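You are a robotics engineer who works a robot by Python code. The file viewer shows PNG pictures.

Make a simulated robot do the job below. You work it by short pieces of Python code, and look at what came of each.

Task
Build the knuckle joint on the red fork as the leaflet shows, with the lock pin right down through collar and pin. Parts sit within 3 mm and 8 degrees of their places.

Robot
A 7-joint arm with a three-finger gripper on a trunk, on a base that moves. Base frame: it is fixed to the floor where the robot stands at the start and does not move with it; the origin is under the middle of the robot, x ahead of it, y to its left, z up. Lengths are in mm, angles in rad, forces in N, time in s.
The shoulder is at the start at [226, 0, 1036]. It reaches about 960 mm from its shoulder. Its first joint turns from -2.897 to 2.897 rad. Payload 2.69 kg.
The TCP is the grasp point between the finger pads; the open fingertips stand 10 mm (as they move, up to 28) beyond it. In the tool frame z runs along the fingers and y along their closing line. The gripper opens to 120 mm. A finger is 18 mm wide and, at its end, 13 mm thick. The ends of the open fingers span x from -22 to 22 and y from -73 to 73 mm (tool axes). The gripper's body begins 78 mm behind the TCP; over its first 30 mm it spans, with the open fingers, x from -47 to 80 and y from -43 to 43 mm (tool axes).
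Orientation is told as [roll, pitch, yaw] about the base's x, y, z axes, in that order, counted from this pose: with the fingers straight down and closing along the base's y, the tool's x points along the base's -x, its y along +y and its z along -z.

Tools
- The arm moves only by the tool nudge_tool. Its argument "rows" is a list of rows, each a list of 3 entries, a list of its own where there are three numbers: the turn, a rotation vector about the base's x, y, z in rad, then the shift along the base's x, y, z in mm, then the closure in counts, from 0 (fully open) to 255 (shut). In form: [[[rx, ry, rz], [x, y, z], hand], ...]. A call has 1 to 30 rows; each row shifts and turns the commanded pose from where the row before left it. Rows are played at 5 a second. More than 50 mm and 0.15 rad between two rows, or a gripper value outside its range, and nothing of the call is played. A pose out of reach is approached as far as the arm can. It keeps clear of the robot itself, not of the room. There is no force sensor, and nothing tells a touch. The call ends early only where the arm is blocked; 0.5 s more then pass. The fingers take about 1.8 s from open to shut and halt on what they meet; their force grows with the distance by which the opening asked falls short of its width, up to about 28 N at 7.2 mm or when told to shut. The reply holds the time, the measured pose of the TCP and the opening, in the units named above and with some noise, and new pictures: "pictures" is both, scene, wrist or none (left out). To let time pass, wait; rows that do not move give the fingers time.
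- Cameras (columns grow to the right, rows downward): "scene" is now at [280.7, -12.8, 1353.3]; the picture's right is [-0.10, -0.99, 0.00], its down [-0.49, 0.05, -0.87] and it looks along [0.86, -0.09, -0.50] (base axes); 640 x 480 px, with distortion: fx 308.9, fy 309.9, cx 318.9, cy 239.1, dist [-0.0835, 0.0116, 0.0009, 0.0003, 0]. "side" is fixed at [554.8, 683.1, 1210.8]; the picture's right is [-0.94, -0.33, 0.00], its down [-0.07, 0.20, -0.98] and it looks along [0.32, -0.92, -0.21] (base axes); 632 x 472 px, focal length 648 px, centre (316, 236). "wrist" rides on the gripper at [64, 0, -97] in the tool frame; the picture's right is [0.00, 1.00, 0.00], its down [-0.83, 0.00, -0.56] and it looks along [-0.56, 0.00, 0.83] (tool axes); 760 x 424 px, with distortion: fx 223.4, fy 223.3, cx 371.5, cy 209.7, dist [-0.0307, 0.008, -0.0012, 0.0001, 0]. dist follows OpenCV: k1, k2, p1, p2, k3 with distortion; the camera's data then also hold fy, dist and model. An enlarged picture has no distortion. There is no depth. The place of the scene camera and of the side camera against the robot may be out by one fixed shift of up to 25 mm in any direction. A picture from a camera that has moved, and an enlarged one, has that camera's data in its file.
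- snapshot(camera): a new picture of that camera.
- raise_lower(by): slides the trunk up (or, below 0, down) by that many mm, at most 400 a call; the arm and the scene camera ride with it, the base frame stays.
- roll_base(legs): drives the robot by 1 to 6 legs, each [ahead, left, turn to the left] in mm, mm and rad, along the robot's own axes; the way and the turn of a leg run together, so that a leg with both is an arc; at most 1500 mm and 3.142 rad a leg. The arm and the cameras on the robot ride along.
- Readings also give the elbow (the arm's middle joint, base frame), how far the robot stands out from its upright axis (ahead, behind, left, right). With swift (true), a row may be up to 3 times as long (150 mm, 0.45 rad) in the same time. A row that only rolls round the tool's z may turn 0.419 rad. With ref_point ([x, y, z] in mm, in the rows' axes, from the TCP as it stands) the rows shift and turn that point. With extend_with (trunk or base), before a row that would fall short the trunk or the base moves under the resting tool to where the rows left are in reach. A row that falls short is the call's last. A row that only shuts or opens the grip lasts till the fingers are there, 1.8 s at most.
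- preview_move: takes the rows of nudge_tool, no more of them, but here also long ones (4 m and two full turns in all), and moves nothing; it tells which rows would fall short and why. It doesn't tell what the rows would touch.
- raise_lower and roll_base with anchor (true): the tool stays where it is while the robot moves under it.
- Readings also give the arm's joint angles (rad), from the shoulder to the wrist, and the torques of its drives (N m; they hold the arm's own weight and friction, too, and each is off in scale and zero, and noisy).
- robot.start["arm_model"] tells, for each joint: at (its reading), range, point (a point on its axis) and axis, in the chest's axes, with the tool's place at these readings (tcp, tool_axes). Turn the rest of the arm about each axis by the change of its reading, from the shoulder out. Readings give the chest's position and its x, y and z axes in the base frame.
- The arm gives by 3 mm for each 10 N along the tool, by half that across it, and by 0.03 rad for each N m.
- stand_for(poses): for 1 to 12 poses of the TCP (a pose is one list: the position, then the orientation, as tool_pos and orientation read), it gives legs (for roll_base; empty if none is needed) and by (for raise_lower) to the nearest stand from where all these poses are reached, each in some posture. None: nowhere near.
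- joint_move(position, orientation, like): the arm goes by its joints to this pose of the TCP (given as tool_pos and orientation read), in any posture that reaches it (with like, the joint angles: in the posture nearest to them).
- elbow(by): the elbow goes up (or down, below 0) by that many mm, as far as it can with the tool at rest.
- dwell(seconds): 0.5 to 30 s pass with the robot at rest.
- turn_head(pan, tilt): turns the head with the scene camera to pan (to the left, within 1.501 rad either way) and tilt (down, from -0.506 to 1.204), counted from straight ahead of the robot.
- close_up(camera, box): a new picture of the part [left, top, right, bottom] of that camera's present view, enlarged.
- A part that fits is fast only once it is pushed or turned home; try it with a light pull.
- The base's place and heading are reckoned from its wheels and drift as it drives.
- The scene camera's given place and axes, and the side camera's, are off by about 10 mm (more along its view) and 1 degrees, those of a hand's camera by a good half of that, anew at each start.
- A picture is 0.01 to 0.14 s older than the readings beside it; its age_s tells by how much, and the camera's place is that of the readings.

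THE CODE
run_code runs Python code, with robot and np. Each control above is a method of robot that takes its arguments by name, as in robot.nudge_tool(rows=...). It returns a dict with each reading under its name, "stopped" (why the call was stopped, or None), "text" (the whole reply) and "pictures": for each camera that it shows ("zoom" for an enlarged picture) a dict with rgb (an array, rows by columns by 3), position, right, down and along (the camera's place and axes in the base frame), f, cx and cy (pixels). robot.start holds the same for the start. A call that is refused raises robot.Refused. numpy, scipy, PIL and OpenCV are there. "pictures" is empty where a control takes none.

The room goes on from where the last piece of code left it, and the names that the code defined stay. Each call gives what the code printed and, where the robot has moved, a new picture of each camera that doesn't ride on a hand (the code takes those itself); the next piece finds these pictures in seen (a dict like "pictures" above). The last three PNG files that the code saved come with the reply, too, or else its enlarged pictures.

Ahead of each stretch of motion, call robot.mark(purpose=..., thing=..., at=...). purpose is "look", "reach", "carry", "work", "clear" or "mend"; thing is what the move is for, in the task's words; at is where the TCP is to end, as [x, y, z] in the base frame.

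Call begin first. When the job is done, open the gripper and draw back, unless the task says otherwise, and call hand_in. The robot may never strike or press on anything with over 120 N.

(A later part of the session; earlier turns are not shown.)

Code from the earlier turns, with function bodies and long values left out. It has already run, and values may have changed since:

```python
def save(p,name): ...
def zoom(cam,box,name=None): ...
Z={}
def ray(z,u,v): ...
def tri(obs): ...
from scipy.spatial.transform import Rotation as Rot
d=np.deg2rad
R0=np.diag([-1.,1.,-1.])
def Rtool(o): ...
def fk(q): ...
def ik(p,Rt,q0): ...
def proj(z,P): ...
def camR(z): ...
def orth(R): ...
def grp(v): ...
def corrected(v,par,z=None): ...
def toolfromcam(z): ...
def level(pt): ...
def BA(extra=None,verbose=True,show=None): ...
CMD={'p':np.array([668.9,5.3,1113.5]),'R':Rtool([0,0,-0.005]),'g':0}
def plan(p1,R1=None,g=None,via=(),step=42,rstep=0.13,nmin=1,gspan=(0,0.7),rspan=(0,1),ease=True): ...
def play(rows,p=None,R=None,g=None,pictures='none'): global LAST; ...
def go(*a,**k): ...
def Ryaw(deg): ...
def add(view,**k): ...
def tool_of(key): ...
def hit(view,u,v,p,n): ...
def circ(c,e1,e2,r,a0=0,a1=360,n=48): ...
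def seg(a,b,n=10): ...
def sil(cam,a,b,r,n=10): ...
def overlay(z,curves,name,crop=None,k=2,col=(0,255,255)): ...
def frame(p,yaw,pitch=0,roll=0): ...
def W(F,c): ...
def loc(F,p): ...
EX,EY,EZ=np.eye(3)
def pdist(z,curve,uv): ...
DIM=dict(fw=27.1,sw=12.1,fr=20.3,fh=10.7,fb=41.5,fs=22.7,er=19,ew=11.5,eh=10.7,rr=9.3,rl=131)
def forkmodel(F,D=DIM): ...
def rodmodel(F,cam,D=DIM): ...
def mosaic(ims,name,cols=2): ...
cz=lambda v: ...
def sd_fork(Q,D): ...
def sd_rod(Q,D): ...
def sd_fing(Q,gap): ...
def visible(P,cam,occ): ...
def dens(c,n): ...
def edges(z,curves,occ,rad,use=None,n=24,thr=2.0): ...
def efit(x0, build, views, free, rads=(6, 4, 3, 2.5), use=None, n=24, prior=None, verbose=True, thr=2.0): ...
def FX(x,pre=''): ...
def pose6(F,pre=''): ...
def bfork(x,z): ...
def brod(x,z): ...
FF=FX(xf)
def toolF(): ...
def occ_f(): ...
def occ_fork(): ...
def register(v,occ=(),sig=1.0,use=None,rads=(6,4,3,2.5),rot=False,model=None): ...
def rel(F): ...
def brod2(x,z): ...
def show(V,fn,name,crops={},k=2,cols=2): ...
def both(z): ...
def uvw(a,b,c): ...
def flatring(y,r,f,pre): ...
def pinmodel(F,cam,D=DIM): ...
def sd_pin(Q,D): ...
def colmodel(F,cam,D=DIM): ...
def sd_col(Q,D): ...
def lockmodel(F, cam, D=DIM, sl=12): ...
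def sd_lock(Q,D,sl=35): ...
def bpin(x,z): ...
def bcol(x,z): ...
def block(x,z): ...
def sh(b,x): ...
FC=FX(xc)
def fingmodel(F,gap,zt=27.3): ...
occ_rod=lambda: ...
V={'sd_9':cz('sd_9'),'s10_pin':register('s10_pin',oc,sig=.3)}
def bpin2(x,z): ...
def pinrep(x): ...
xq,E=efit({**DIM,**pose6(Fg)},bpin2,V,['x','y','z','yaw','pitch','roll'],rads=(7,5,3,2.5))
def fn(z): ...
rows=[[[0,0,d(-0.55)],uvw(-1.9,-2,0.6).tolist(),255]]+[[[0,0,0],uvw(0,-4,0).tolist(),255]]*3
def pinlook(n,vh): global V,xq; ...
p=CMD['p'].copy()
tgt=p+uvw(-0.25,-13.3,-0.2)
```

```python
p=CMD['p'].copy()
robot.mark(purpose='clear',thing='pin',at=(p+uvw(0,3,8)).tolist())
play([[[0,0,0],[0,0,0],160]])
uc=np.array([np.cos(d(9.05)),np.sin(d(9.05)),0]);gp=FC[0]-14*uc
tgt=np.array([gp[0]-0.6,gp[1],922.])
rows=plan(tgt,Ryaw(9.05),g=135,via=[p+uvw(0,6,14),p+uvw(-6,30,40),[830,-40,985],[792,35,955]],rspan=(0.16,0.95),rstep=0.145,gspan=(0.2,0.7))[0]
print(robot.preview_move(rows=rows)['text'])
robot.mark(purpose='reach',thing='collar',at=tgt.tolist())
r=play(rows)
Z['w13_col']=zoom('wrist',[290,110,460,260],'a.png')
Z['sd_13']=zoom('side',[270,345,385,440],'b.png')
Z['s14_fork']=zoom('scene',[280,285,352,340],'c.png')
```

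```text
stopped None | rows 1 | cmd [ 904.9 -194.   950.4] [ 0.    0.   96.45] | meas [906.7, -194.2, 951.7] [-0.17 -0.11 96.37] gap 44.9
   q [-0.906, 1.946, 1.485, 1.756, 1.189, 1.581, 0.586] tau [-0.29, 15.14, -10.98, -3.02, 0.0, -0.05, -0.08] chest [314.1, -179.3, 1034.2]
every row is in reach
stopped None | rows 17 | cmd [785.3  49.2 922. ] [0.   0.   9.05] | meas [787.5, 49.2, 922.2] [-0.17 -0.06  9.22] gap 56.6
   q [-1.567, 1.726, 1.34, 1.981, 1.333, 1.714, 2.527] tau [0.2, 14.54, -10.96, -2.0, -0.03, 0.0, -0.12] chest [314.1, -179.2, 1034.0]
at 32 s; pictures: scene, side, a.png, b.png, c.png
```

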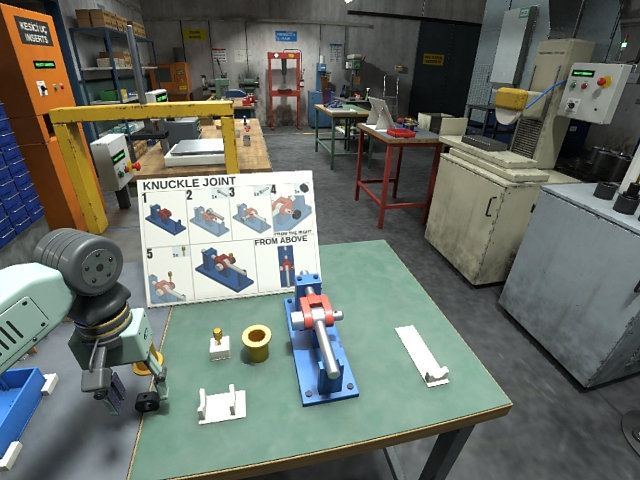

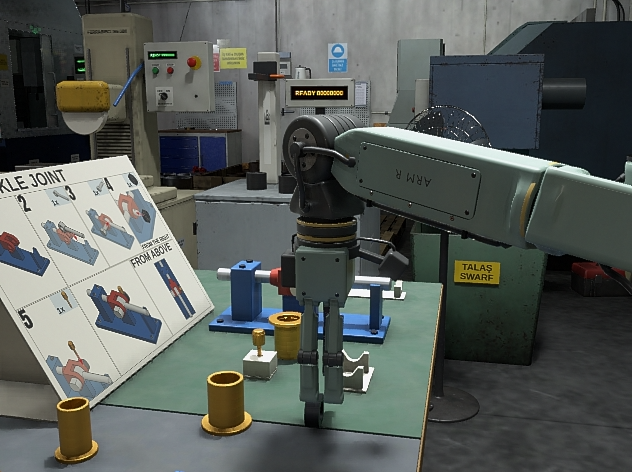

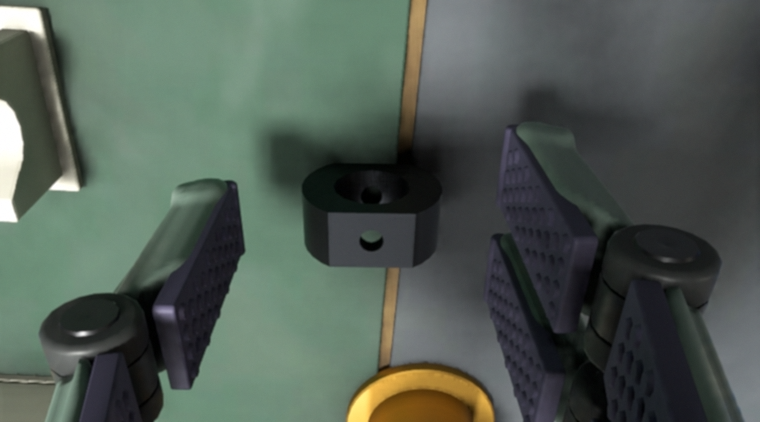

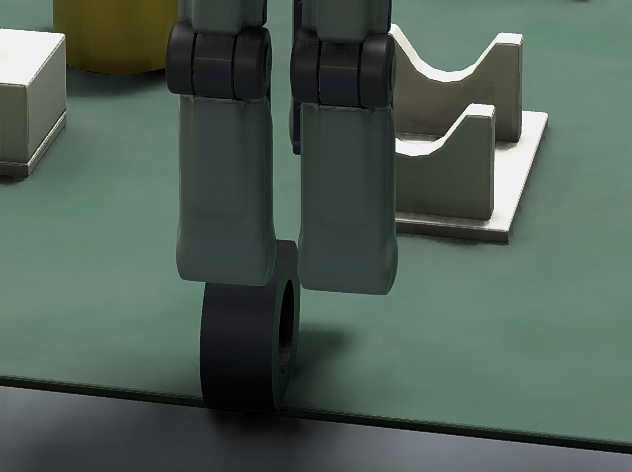

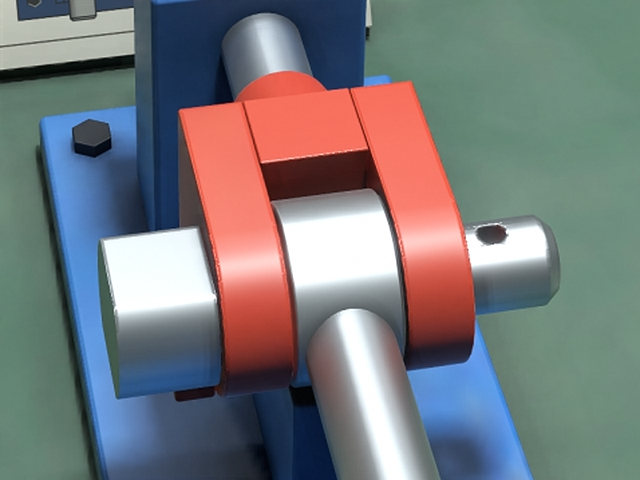

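```python
Fg=frame(FF[0]+uvw(0,27.5,-0.3),6.7);oc=[occ_rod(),(Fg,lambda Q:sd_pin(Q,DIM))]
z14=register('s14_fork',oc,sig=.3)
def bpin3(x,z): F=FX(x);return pinmodel(F,z['position'],x),[(F,lambda Q:sd_pin(Q,x)),occ_rod(),occ_fork()]
xq,E=efit({**DIM,**pose6(Fg)},bpin3,{'s':z14},['x','y','z','yaw','pitch','roll'],rads=(4,3,2.5),prior=dict(x=.3,z=.3,yaw=.3,roll=.3));pinrep(xq);FPin=FX(xq)
print('cross hole',loc(FF,W(FPin,[0,-DIM['ph'],DIM['pr']])))
xc2,E=efit({**DIM,**pose6(FC)},bcol,{'w':cz('w13_col')},['x','y','z','yaw'],rads=(7,5,3,2.5),thr=1.2)
T=toolfromcam(Z['w13_col']);print(T[0],np.rad2deg(Rot.from_matrix(T[1]@R0.T).as_euler('xyz')));print('collar in tool',loc(T,FX(xc2)[0]),loc(T,FC[0]),loc(toolF(),FC[0]))
# fingers against the collar in the side camera
for u in (177,275,299,397):
    print(u,loc(FC,hit('sd_13',u,262,FC[0]+FC[1][:,0]*(28.3+(12 if u in(177,299) else 2)),FC[1][:,0])).round(1))
mosaic([overlay(cz('sd_13'),fingmodel(T,56.6,28)+list(colmodel(FC,cz('sd_13')['position']).values()),None,(150,100,420,430),3),overlay(cz('w13_col'),fingmodel(T,56.6,28)+list(colmodel(FX(xc2),cz('w13_col')['position']).values()),None,(200,100,600,422),2.5)],'a.png')
```

```text
x=913.89(0.21) y=-242.66(0.03) z=931.01(0.18)
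   {'s14_fork': (246, 0.26)}
   shift [-0.08 -0.05  0.08]
x=909.11(0.26) y=-215.12(0.02) z=931.91(0.25) yaw=6.59(0.07) pitch=0.29(0.50) roll=-0.00(0.07)
   {'s': (303, 0.25)}
('uvw', array([-1.46, 27.94,  0.82]), 'roll,pitch,yaw', array([-0.  ,  0.29, -0.08])) tip [ -1.58 -49.72   0.83]
cross hole [ -1.50454175 -35.36739713  10.84200917]
x=799.57(0.16) y=50.96(0.04) z=866.23(0.31) yaw=98.69(0.33)
   {'w': (186, 0.65)}
[788.31135806  48.22990408 923.09816811] [-0.19153569 -0.08729868  9.5563697 ]
collar in tool [-11.46715341   1.00871786  56.88639044] [-11.74982723   1.46354036  57.33245669] [-12.41853886   0.42207461  56.43232604]
177 [40.3 -8.3 32.8]
275 [30.3 10.9 29.7]
299 [40.3 17.7 35. ]
397 [30.3 37.1 31.9]
at 32 s; pictures: a.png
```

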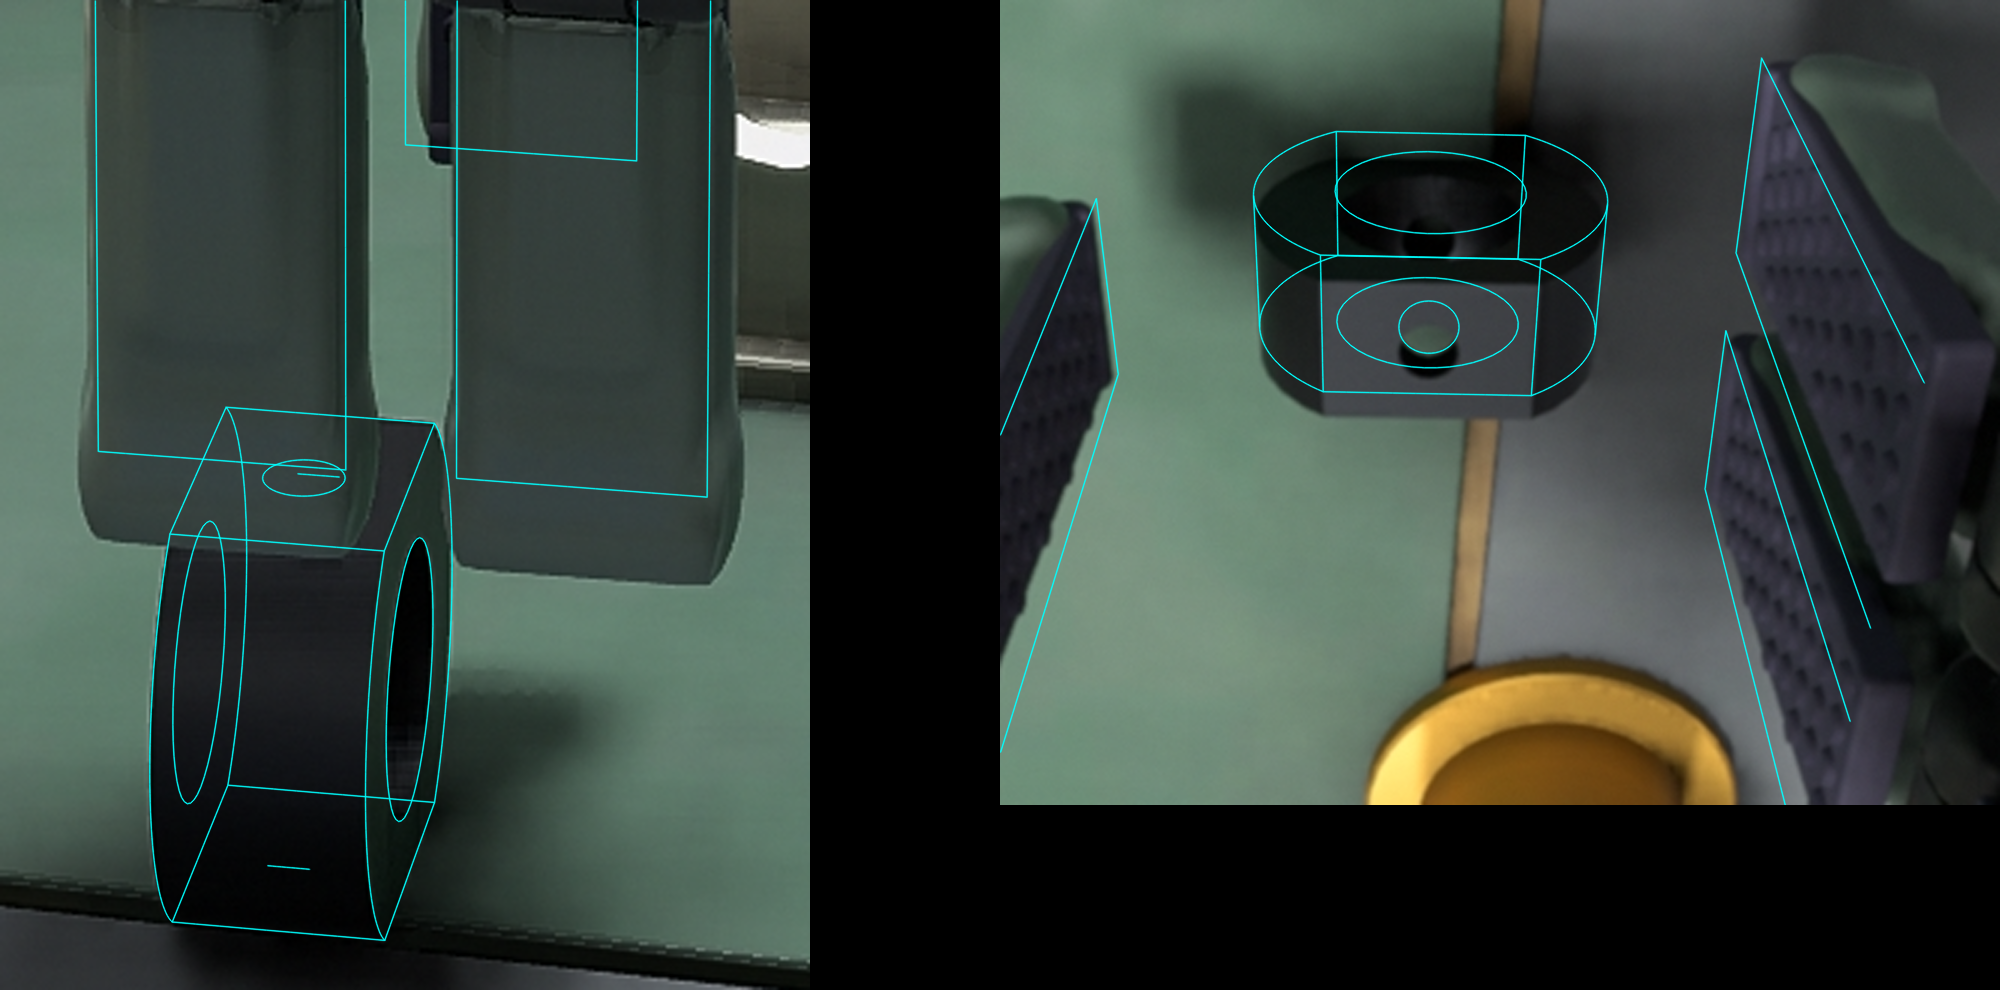

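```python
p0=hit('w13_col',371.5,240,FC[0]+[0,0,DIM['cf']],EZ)-[0,0,DIM['cf']]
xc2,E=efit({**DIM,**pose6((p0,FC[1]))},bcol,{'w':cz('w13_col')},['x','y','z','yaw'],rads=(4,3,2.5),thr=1.2)
print('collar in tool',loc(T,FX(xc2)[0]),'from hole',loc(T,p0))
xc3,E=efit(xc2,bcol,{'w':cz('w13_col')},['x','y','z','yaw','pitch','roll'],rads=(3,2.5),thr=1.2);print(loc(T,FX(xc3)[0]))
# pad corners in this picture, in tool axes
for u,v,y in [(507,126,28.3),(498,202,28.3),(492,235,28.3),(485,297,28.3),(236,182,-28.3),(245,251,-28.3)]:
    print(loc(T,hit('w13_col',u,v,T[0]+T[1][:,1]*y,T[1][:,1])).round(1), loc(T,hit('w13_col',u,v,T[0]+T[1][:,2]*28,T[1][:,2])).round(1))
def bpin3(x,z): F=FX(x);return pinmodel(F,z['position'],x),[(F,lambda Q:sd_pin(Q,x)),occ_rod(),occ_fork()]
xq,E=efit({**DIM,**pose6(frame(FF[0]+uvw(0,27.6,-0.4),6.62))},bpin3,{'s':z14},['x','y','pitch'],rads=(3,2.5));pinrep(xq);FPin=FX(xq)
print('cross hole',loc(FF,W(FPin,[0,-DIM['ph'],DIM['pr']])))
show({'s':z14},lambda z:(list(bpin3(xq,z)[0].values())+list(forkmodel(FF).values()),bpin3(xq,z)[1]),'a.png',{'s':(80,60,580,420)},k=3,cols=1)
overlay(cz('w13_col'),list(colmodel(FX(xc2),cz('w13_col')['position']).values()),'b.png',(280,140,470,290),5);
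```

```text
x=802.76(0.12) y=51.46(0.03) z=865.81(0.22) yaw=99.01(0.18)
   {'w': (287, 0.49)}
collar in tool [-14.69415956   0.9741855   57.30331258] from hole [-14.55769697   1.13684155  57.33782706]
x=802.63(0.12) y=51.42(0.04) z=866.20(0.24) yaw=98.97(0.18) pitch=0.14(0.22) roll=-0.65(0.16)
   {'w': (287, 0.26)}
[-14.56107108   0.95997944  56.91714613]
[22.4 28.3 25. ] [21.3 29.  28. ]
[ 5.8 28.3 23.9] [ 3.7 29.3 28. ]
[-3.3 28.3 25.4] [-4.9 28.9 28. ]
[-19.7  28.3  24. ] [-22.6  29.2  28. ]
[  9.4 -28.3  25.7] [  8.3 -28.8  28. ]
[ -8.2 -28.3  25.9] [ -9.5 -28.8  28. ]
x=910.31(0.03) y=-215.17(0.02) pitch=0.38(0.49)
   {'s': (303, 0.37)}
('uvw', array([-0.28, 27.75, -0.4 ]), 'roll,pitch,yaw', array([ 0.  ,  0.38, -0.05])) tip [ -0.35 -49.91  -0.4 ]
cross hole [ -0.26934416 -35.55554903   9.61605414]
at 32 s; pictures: a.png, b.png
```

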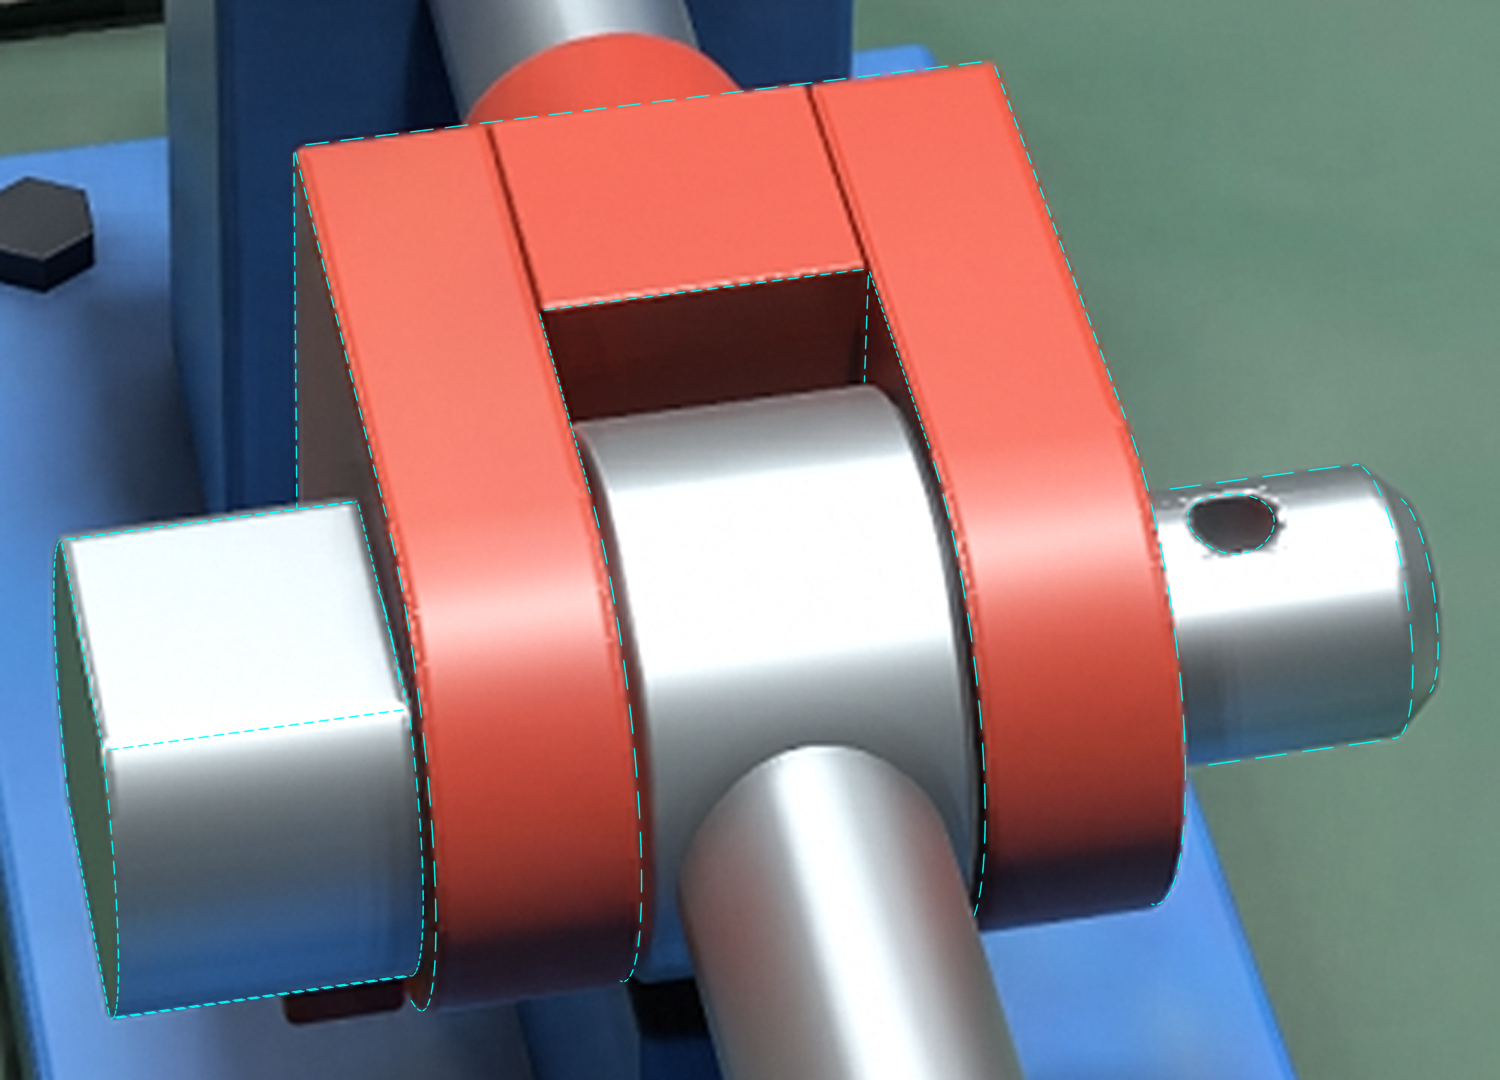

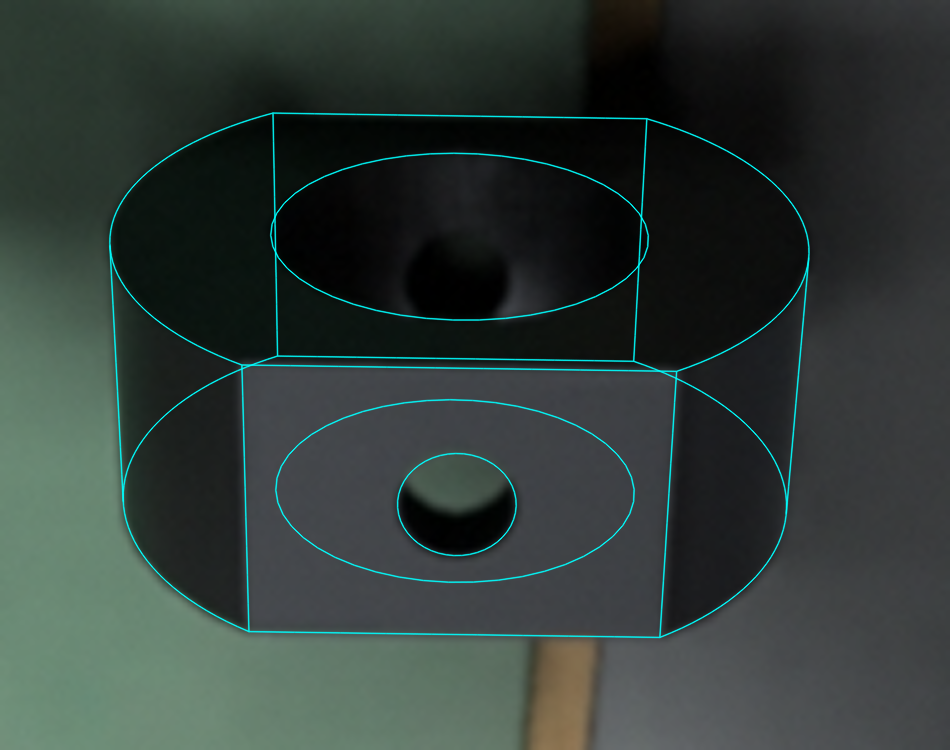

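```python
Rt=CMD['R'];tgt=CMD['p']+Rt@np.array([0.3,0.7,37.6])
robot.mark(purpose='reach',thing='collar',at=tgt.tolist())
r=go(tgt,Ryaw(8.6),g=158,step=13)
Z['w14_col']=zoom('wrist',[290,130,460,280],'a.png')
Z['sd_14']=zoom('side',[270,360,375,440],'b.png')
T=toolfromcam(Z['w14_col'])
Fg=(W(T,[-14.9,0.3,19.5]),FC[1])
def bcol2(x,z): F=FX(x);return colmodel(F,z['position'],x),[(F,lambda Q:sd_col(Q,x)),(T,lambda Q:sd_fing(Q,LAST['finger_gap']+2))]
xc2,E=efit({**DIM,**pose6(Fg)},bcol2,{'w':cz('w14_col')},['x','y','z','yaw'],rads=(8,5,3,2.5),thr=1.2)
print('collar in tool',loc(T,FX(xc2)[0]),np.rad2deg(Rot.from_matrix(T[1]@R0.T).as_euler('xyz')))
overlay(cz('w14_col'),list(colmodel(FX(xc2),cz('w14_col')['position']).values()),'c.png',(240,120,520,340),4);
```

```text
stopped None | rows 4 | cmd [784.9  49.9 884.4] [0.  0.  8.6] | meas [787.3, 51.5, 884.3] [-0.17  0.    8.71] gap 45.9
   q [-1.574, 1.677, 1.408, 2.009, 1.401, 1.67, 2.531] tau [-0.52, 14.24, -11.0, -1.01, 0.07, -0.11, -0.09] chest [314.1, -179.2, 1034.0]
x=801.12(0.10) y=50.62(0.03) z=865.67(0.12) yaw=98.75(0.16)
   {'w': (284, 0.47)}
collar in tool [-13.85055282   0.41295628  18.7168051 ] [-0.14071922 -0.06374123  8.92481819]
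at 34 s; pictures: scene, side, a.png, b.png, c.png
```

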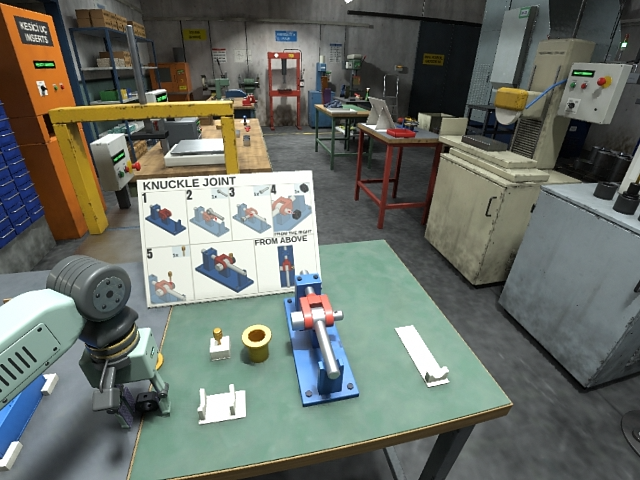

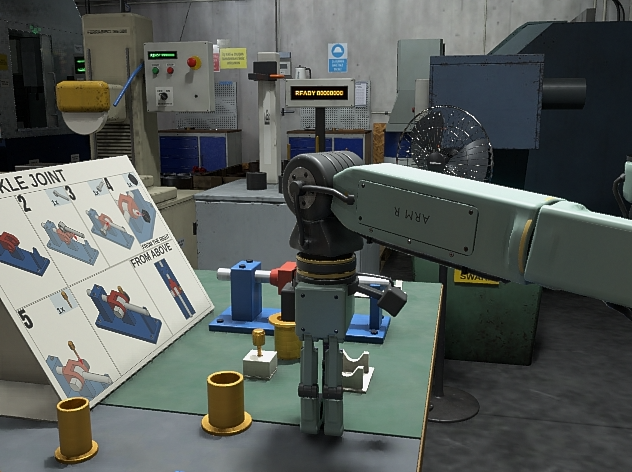

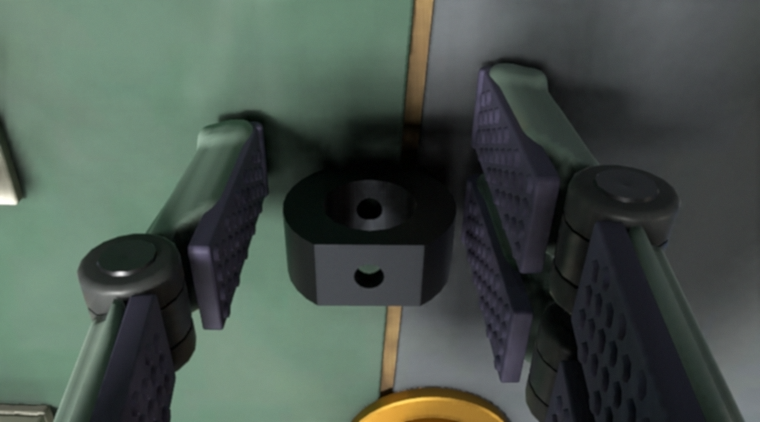

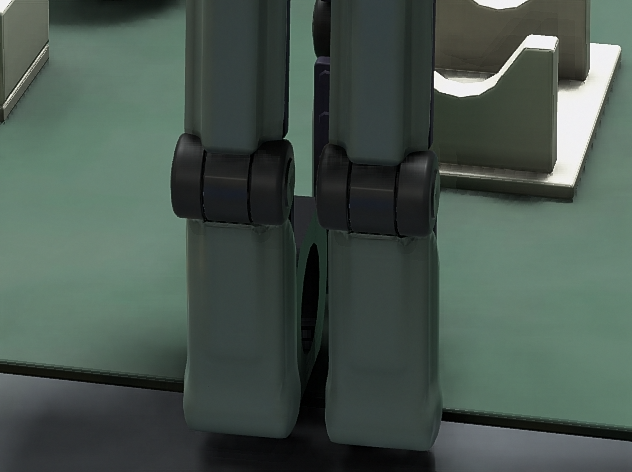

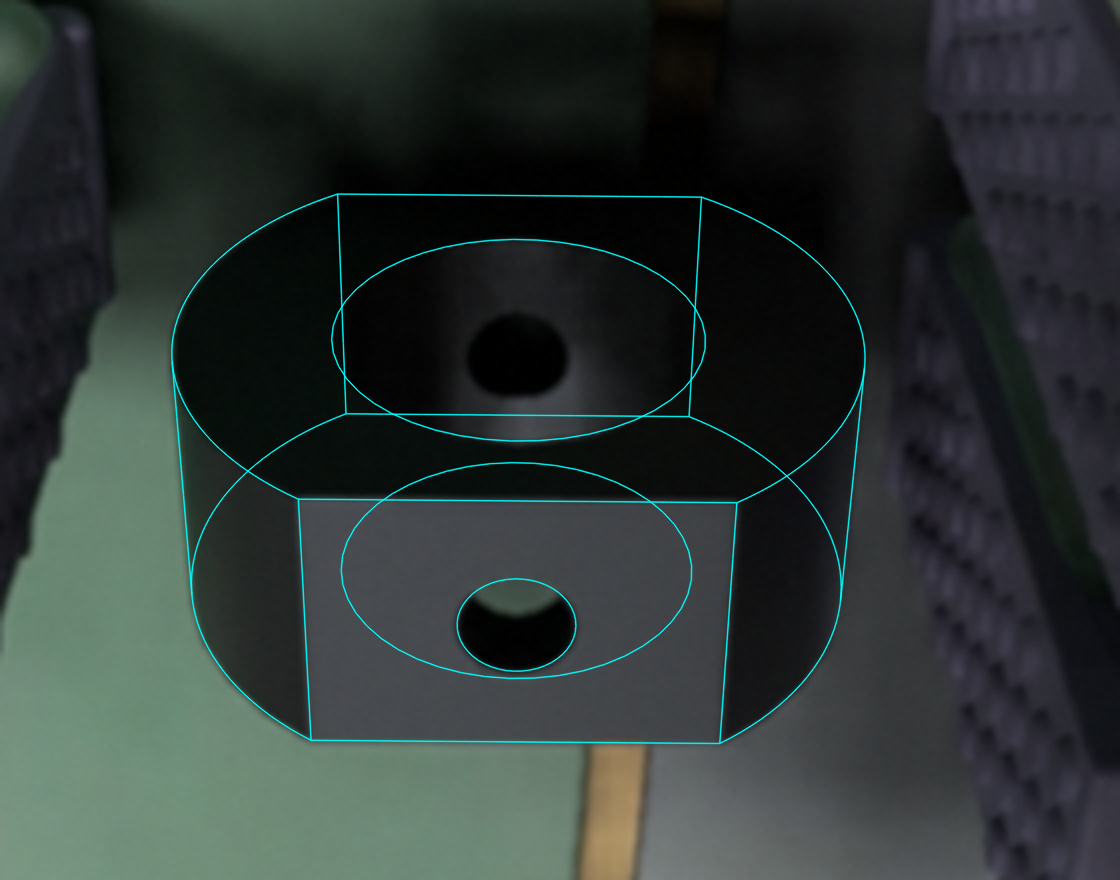

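```python
for u,v,o in ((183,408,12),(301,395,2),(325,415,12),(442,400,2),(187,300,10),(297,300,2),(328,300,10),(439,300,2)):
    print(u,loc(FC,hit('sd_14',u,v,FC[0]+FC[1][:,0]*(23+o),FC[1][:,0])).round(1))
print('single pad edge',loc(FC,hit('sd_14',315,100,FC[0]-FC[1][:,0]*23.5,FC[1][:,0])).round(1))
print('tip',loc(FC,hit('sd_14',240,435,FC[0]+FC[1][:,0]*33,FC[1][:,0])).round(1))
overlay(cz('sd_14'),list(colmodel(FC,cz('sd_14')['position']).values()),'a.png',(160,40,460,460),2.5);
```

```text
183 [35.  -9.2 -5.7]
301 [25.  10.7 -6.5]
325 [35.  16.8 -4.7]
442 [25.  36.6 -5.1]
187 [33.  -8.8 14.4]
297 [25.  10.  12.1]
328 [33.  17.  16.6]
439 [25.  36.  14.4]
single pad edge [-23.5   4.9  29.6]
tip [ 33.    0.8 -11.1]
at 34 s; pictures: a.png
```

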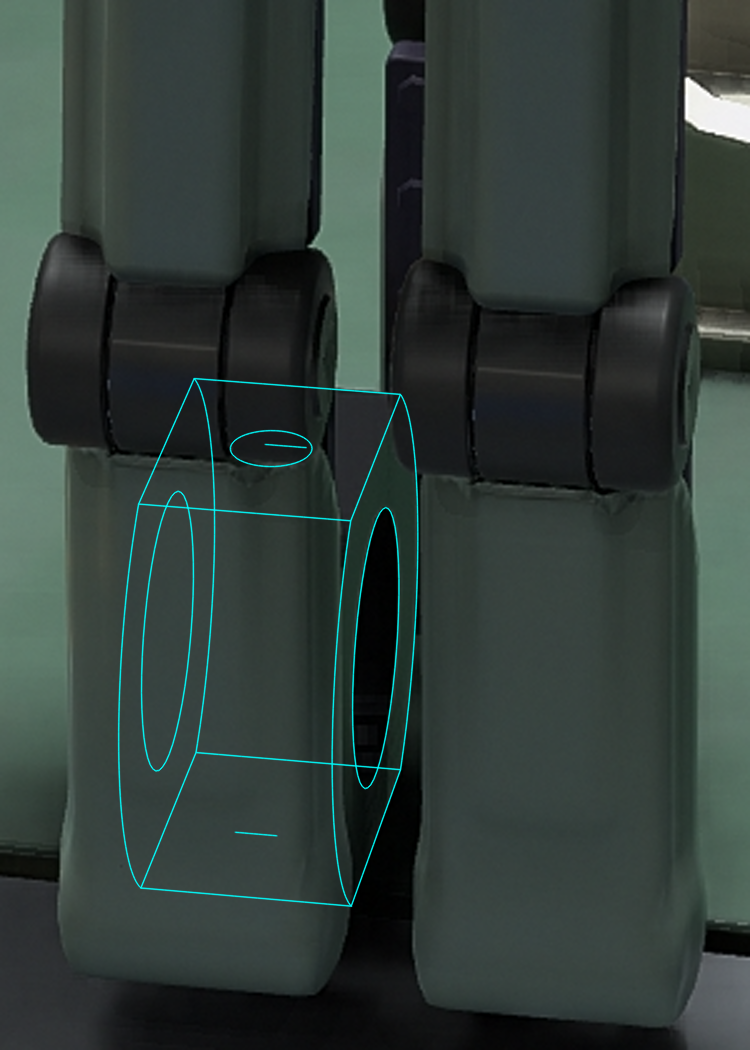

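```python
sh_=CMD['R']@np.array([0.7,0,0])
robot.mark(purpose='reach',thing='collar',at=(CMD['p']+sh_).tolist())
r=play([[[0,0,0],sh_.tolist(),166],[[0,0,0],[0,0,0],255]])
Z['w15_col']=zoom('wrist',[290,130,460,280])
Z['sd_15']=zoom('side',[270,360,375,440],'b.png')
T=toolfromcam(Z['w15_col'])
def colinhand(v,Fg,rads=(6,4,3,2.5)):
    global T
    T=toolfromcam(Z[v])
    x,E=efit({**DIM,**pose6((W(T,Fg[0]),T[1]@Fg[1]))},bcol2,{'w':cz(v)},['x','y','z','yaw','pitch','roll'],rads=rads,thr=1.2)
    F=FX(x);H=(loc(T,F[0]),T[1].T@F[1]);print('collar in tool',H[0].round(2),np.rad2deg(Rot.from_matrix(H[1]@HN.T).as_rotvec()).round(2));return H,x
HN=np.c_[[0,1,0],[1,0,0],[0,0,-1]].astype(float)
HC,xc2=colinhand('w15_col',(np.array([-14.5,0,18.8]),HN))
overlay(cz('w15_col'),list(colmodel(FX(xc2),cz('w15_col')['position']).values()),'c.png',(240,120,520,340),4);
```

```text
stopped None | rows 2 | cmd [784.2  49.8 884.4] [0.  0.  8.6] | meas [785.3, 50.4, 884.0] [-0.23  0.    8.77] gap 37.4
   q [-1.578, 1.677, 1.408, 2.012, 1.403, 1.669, 2.531] tau [0.01, 14.25, -11.08, -1.09, -0.1, -0.02, -0.1] chest [314.1, -179.2, 1034.0]
x=800.74(0.11) y=51.05(0.03) z=867.24(0.15) yaw=98.95(0.17) pitch=-0.06(0.18) roll=-0.55(0.17)
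   {'w': (280, 0.44)}
collar in tool [-14.75  -0.19  18.05] [-0.24 -0.56  0.12]
at 35 s; pictures: scene, side, b.png, c.png
```

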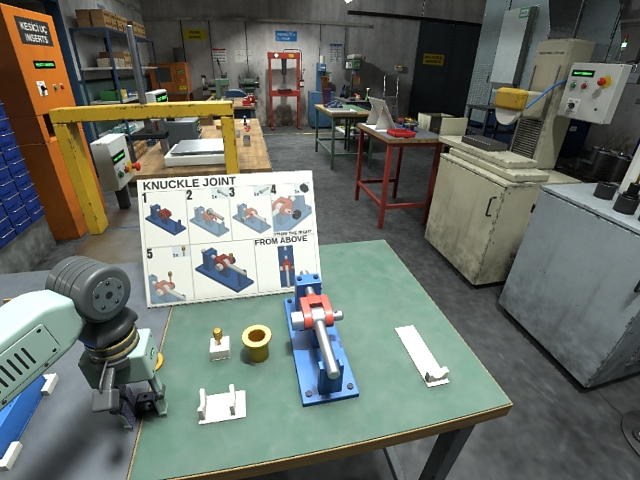

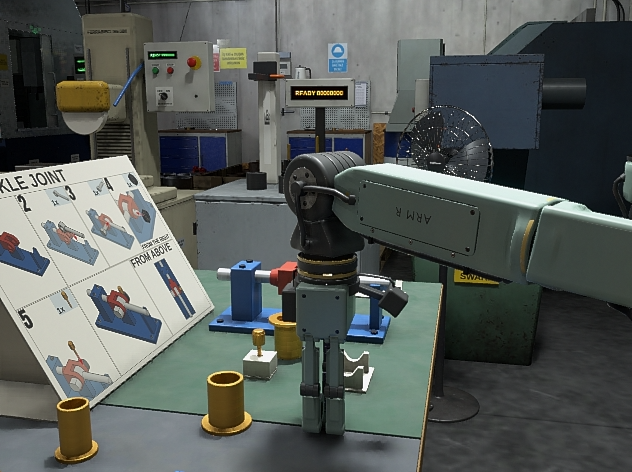

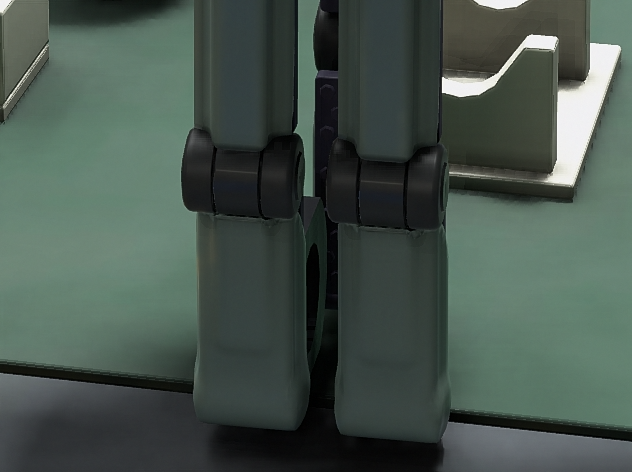

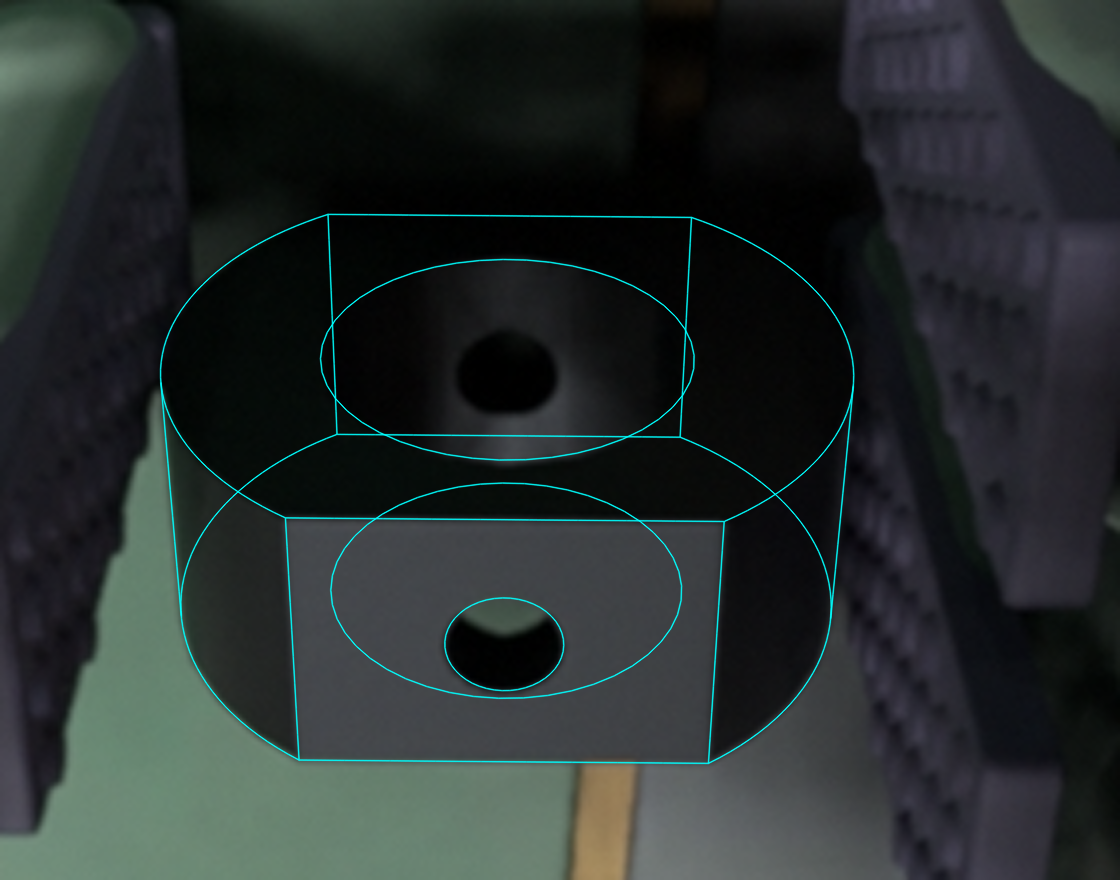

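```python
p=CMD['p'].copy();tgt=np.array([920.1,-319.3,949.1])
rows=plan(tgt,Ryaw(96.4),via=[p+[0,0,35],[815,-30,985],[875,-215,1015],[912,-318,998],[920.5,-329,962]],rspan=(0.1,0.8),rstep=0.145,step=40)[0]
print(len(rows),robot.preview_move(rows=rows)['text'],np.round([r_[1] for r_ in rows[-4:]],1))
robot.mark(purpose='carry',thing='collar',at=tgt.tolist())
r=play(rows)
Z['w16_col']=zoom('wrist',[290,130,460,290],'a.png')
Z['sd_16']=zoom('side',[250,235,355,314],'b.png')
Z['s16_col']=zoom('scene',[300,280,390,350],'c.png')
Z['w16_all']=zoom('wrist',[200,100,540,350])
```

```text
20 every row is in reach [[  6.6 -12.7  -7. ]
 [  5.7  -7.4 -19.3]
 [  1.8  -1.7 -17.4]
 [ -0.4   9.3 -10.6]]
stopped None | rows 20 | cmd [ 920.1 -319.3  949.1] [ 0.   0.  96.4] | meas [921.2, -318.7, 950.8] [0.000e+00 6.000e-02 9.643e+01] gap 37.6
   q [-0.592, 1.916, 1.513, 1.625, 1.22, 1.606, 0.405] tau [-0.25, 16.36, -11.43, -3.3, -0.1, 0.07, -0.04] chest [314.2, -177.9, 1035.7]
at 39 s; pictures: scene, side, a.png, b.png, c.png
```

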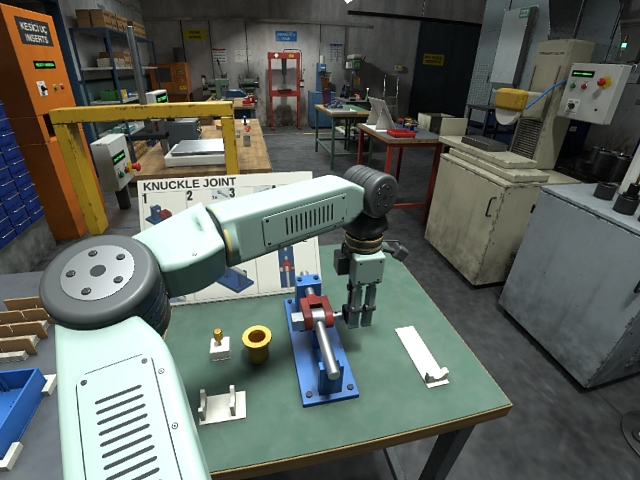

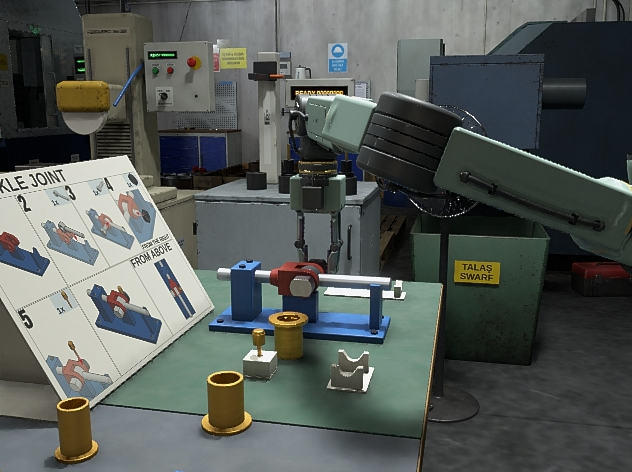

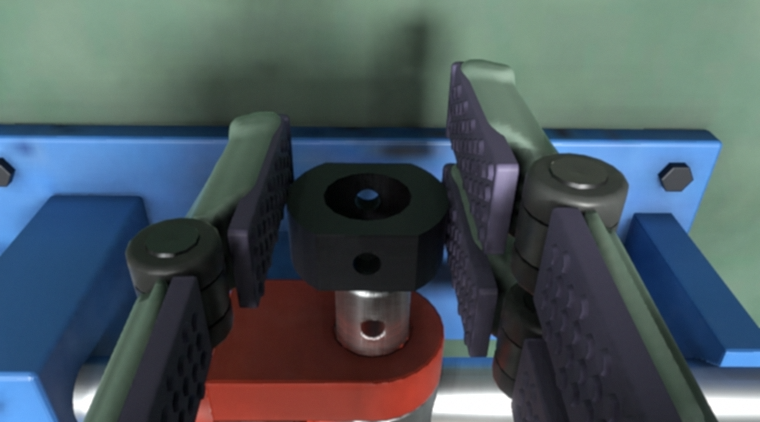

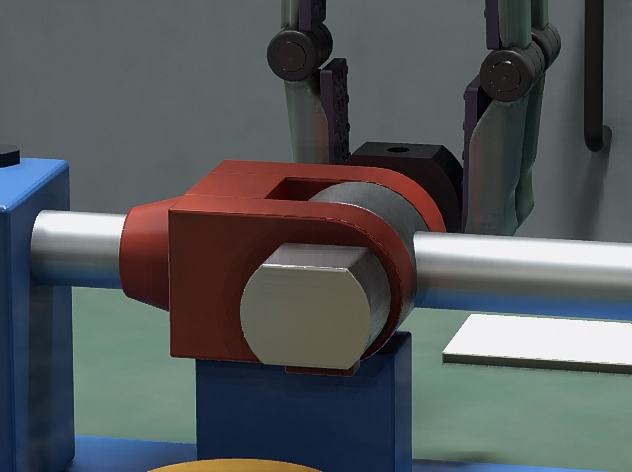

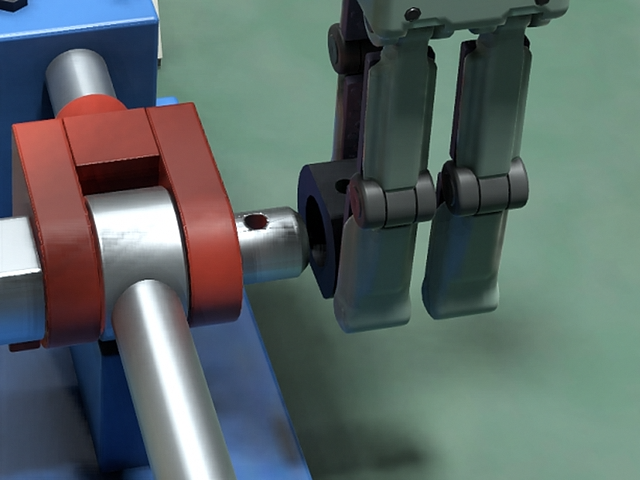

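```python
occ_pin=lambda:(FPin,lambda Q:sd_pin(Q,DIM))
def fixmodel(cam):
    def m(F,x):
        o=forkmodel(F,x);Fp=(W(F,loc(FF,FPin[0])),F[1]@FF[1].T@FPin[1]);c=W(F,loc(FF,cam))
        o.update({'p_'+k:v for k,v in pinmodel(Fp,cam,x).items()});return o
    return m
def bcol3(x,z): F=FX(x);return colmodel(F,z['position'],x),[(F,lambda Q:sd_col(Q,x)),occ_f(),occ_fork(),occ_pin(),occ_rod()]
def collook(n,guess,wrads=(8,6,4,3,2.5)):
    global V,xk,HC
    Fg=frame(FF[0]+uvw(*guess),6.67);oc=[occ_f(),occ_rod(),occ_pin(),(Fg,lambda Q:sd_col(Q,DIM)-1)]
    s,sd_,w='s%d_col'%n,'sd_%d'%n,'w%d_col'%n
    V={sd_:cz(sd_),s:register(s,oc,sig=.3)}
    xk,E=efit({**DIM,**pose6(Fg)},bcol3,V,['x','y','z','yaw','pitch','roll'],rads=(8,5,3,2.5),thr=1.0,prior=dict(yaw=.3,pitch=.5,roll=.5));print('fixed cams',rel(FX(xk)))
    HC,xw=colinhand(w,HC,rads=(4,3,2.5))
    zw=register(w,oc,sig=2,rads=wrads,model=fixmodel(cz(w)['position']),rot=True,use=lambda v,k:not k.startswith(('holeL','holel','holer','p_h')))
    z0=cz(w);Rd=camR(zw)@camR(z0).T;F=FX(xw);Fw=(zw['position']+Rd@(F[0]-z0['position']),orth(Rd@F[1]));print('wrist',rel(Fw))
    V[w]=zw
    xk,E=efit(xk,bcol3,V,['x','y','z','yaw','pitch','roll'],rads=(4,3,2.5),thr=1.0);print('all',rel(FX(xk)))
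    def fn(z):
        c,o=bcol3(xk,z);return list(c.values())+list(fixmodel(z['position'])(FF,DIM).values()),o
    show(V,fn,'a.png',{sd_:(200,100,500,300),s:(130,100,430,340),w:(200,140,500,422)},k=3)
collook(16,(1,-62.5,0.5))
```

```text
x=914.02(0.28) y=-242.62(0.04) z=930.90(0.24)
   {'s16_col': (248, 0.26)}
   shift [-0.21 -0.08  0.18]
x=922.40(0.05) y=-304.77(0.04) z=932.05(0.04) yaw=6.61(0.16) pitch=0.07(0.17) roll=-0.35(0.14)
   {'sd_16': (174, 0.26), 's16_col': (146, 0.25)}
fixed cams ('uvw', array([  1.32, -62.65,   0.96]), 'roll,pitch,yaw', array([-0.35,  0.07, -0.06]))
x=921.25(0.04) y=-305.91(0.12) z=931.55(0.17) yaw=-174.06(0.18) pitch=0.14(0.21) roll=-0.27(0.15)
   {'w': (269, 0.36)}
collar in tool [-14.8   -0.27  17.99] [ 0.17 -0.53  0.57]
x=912.87(0.24) y=-243.92(0.57) z=931.58(0.52) yaw=6.50(0.30) pitch=0.05(0.25) roll=0.93(0.41)
   {'w16_col': (84, 0.48)}
   shift [ 0.94  1.22 -0.49]
wrist ('uvw', array([  1.31, -62.53,   0.98]), 'roll,pitch,yaw', array([  0.66,   0.2 , 179.44]))
x=922.34(0.03) y=-304.72(0.03) z=932.12(0.02) yaw=6.40(0.13) pitch=0.04(0.14) roll=-0.54(0.10)
   {'sd_16': (174, 0.28), 's16_col': (147, 0.26), 'w16_col': (230, 0.34)}
all ('uvw', array([  1.27, -62.58,   1.03]), 'roll,pitch,yaw', array([-0.54,  0.04, -0.27]))
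at 39 s; pictures: a.png
```

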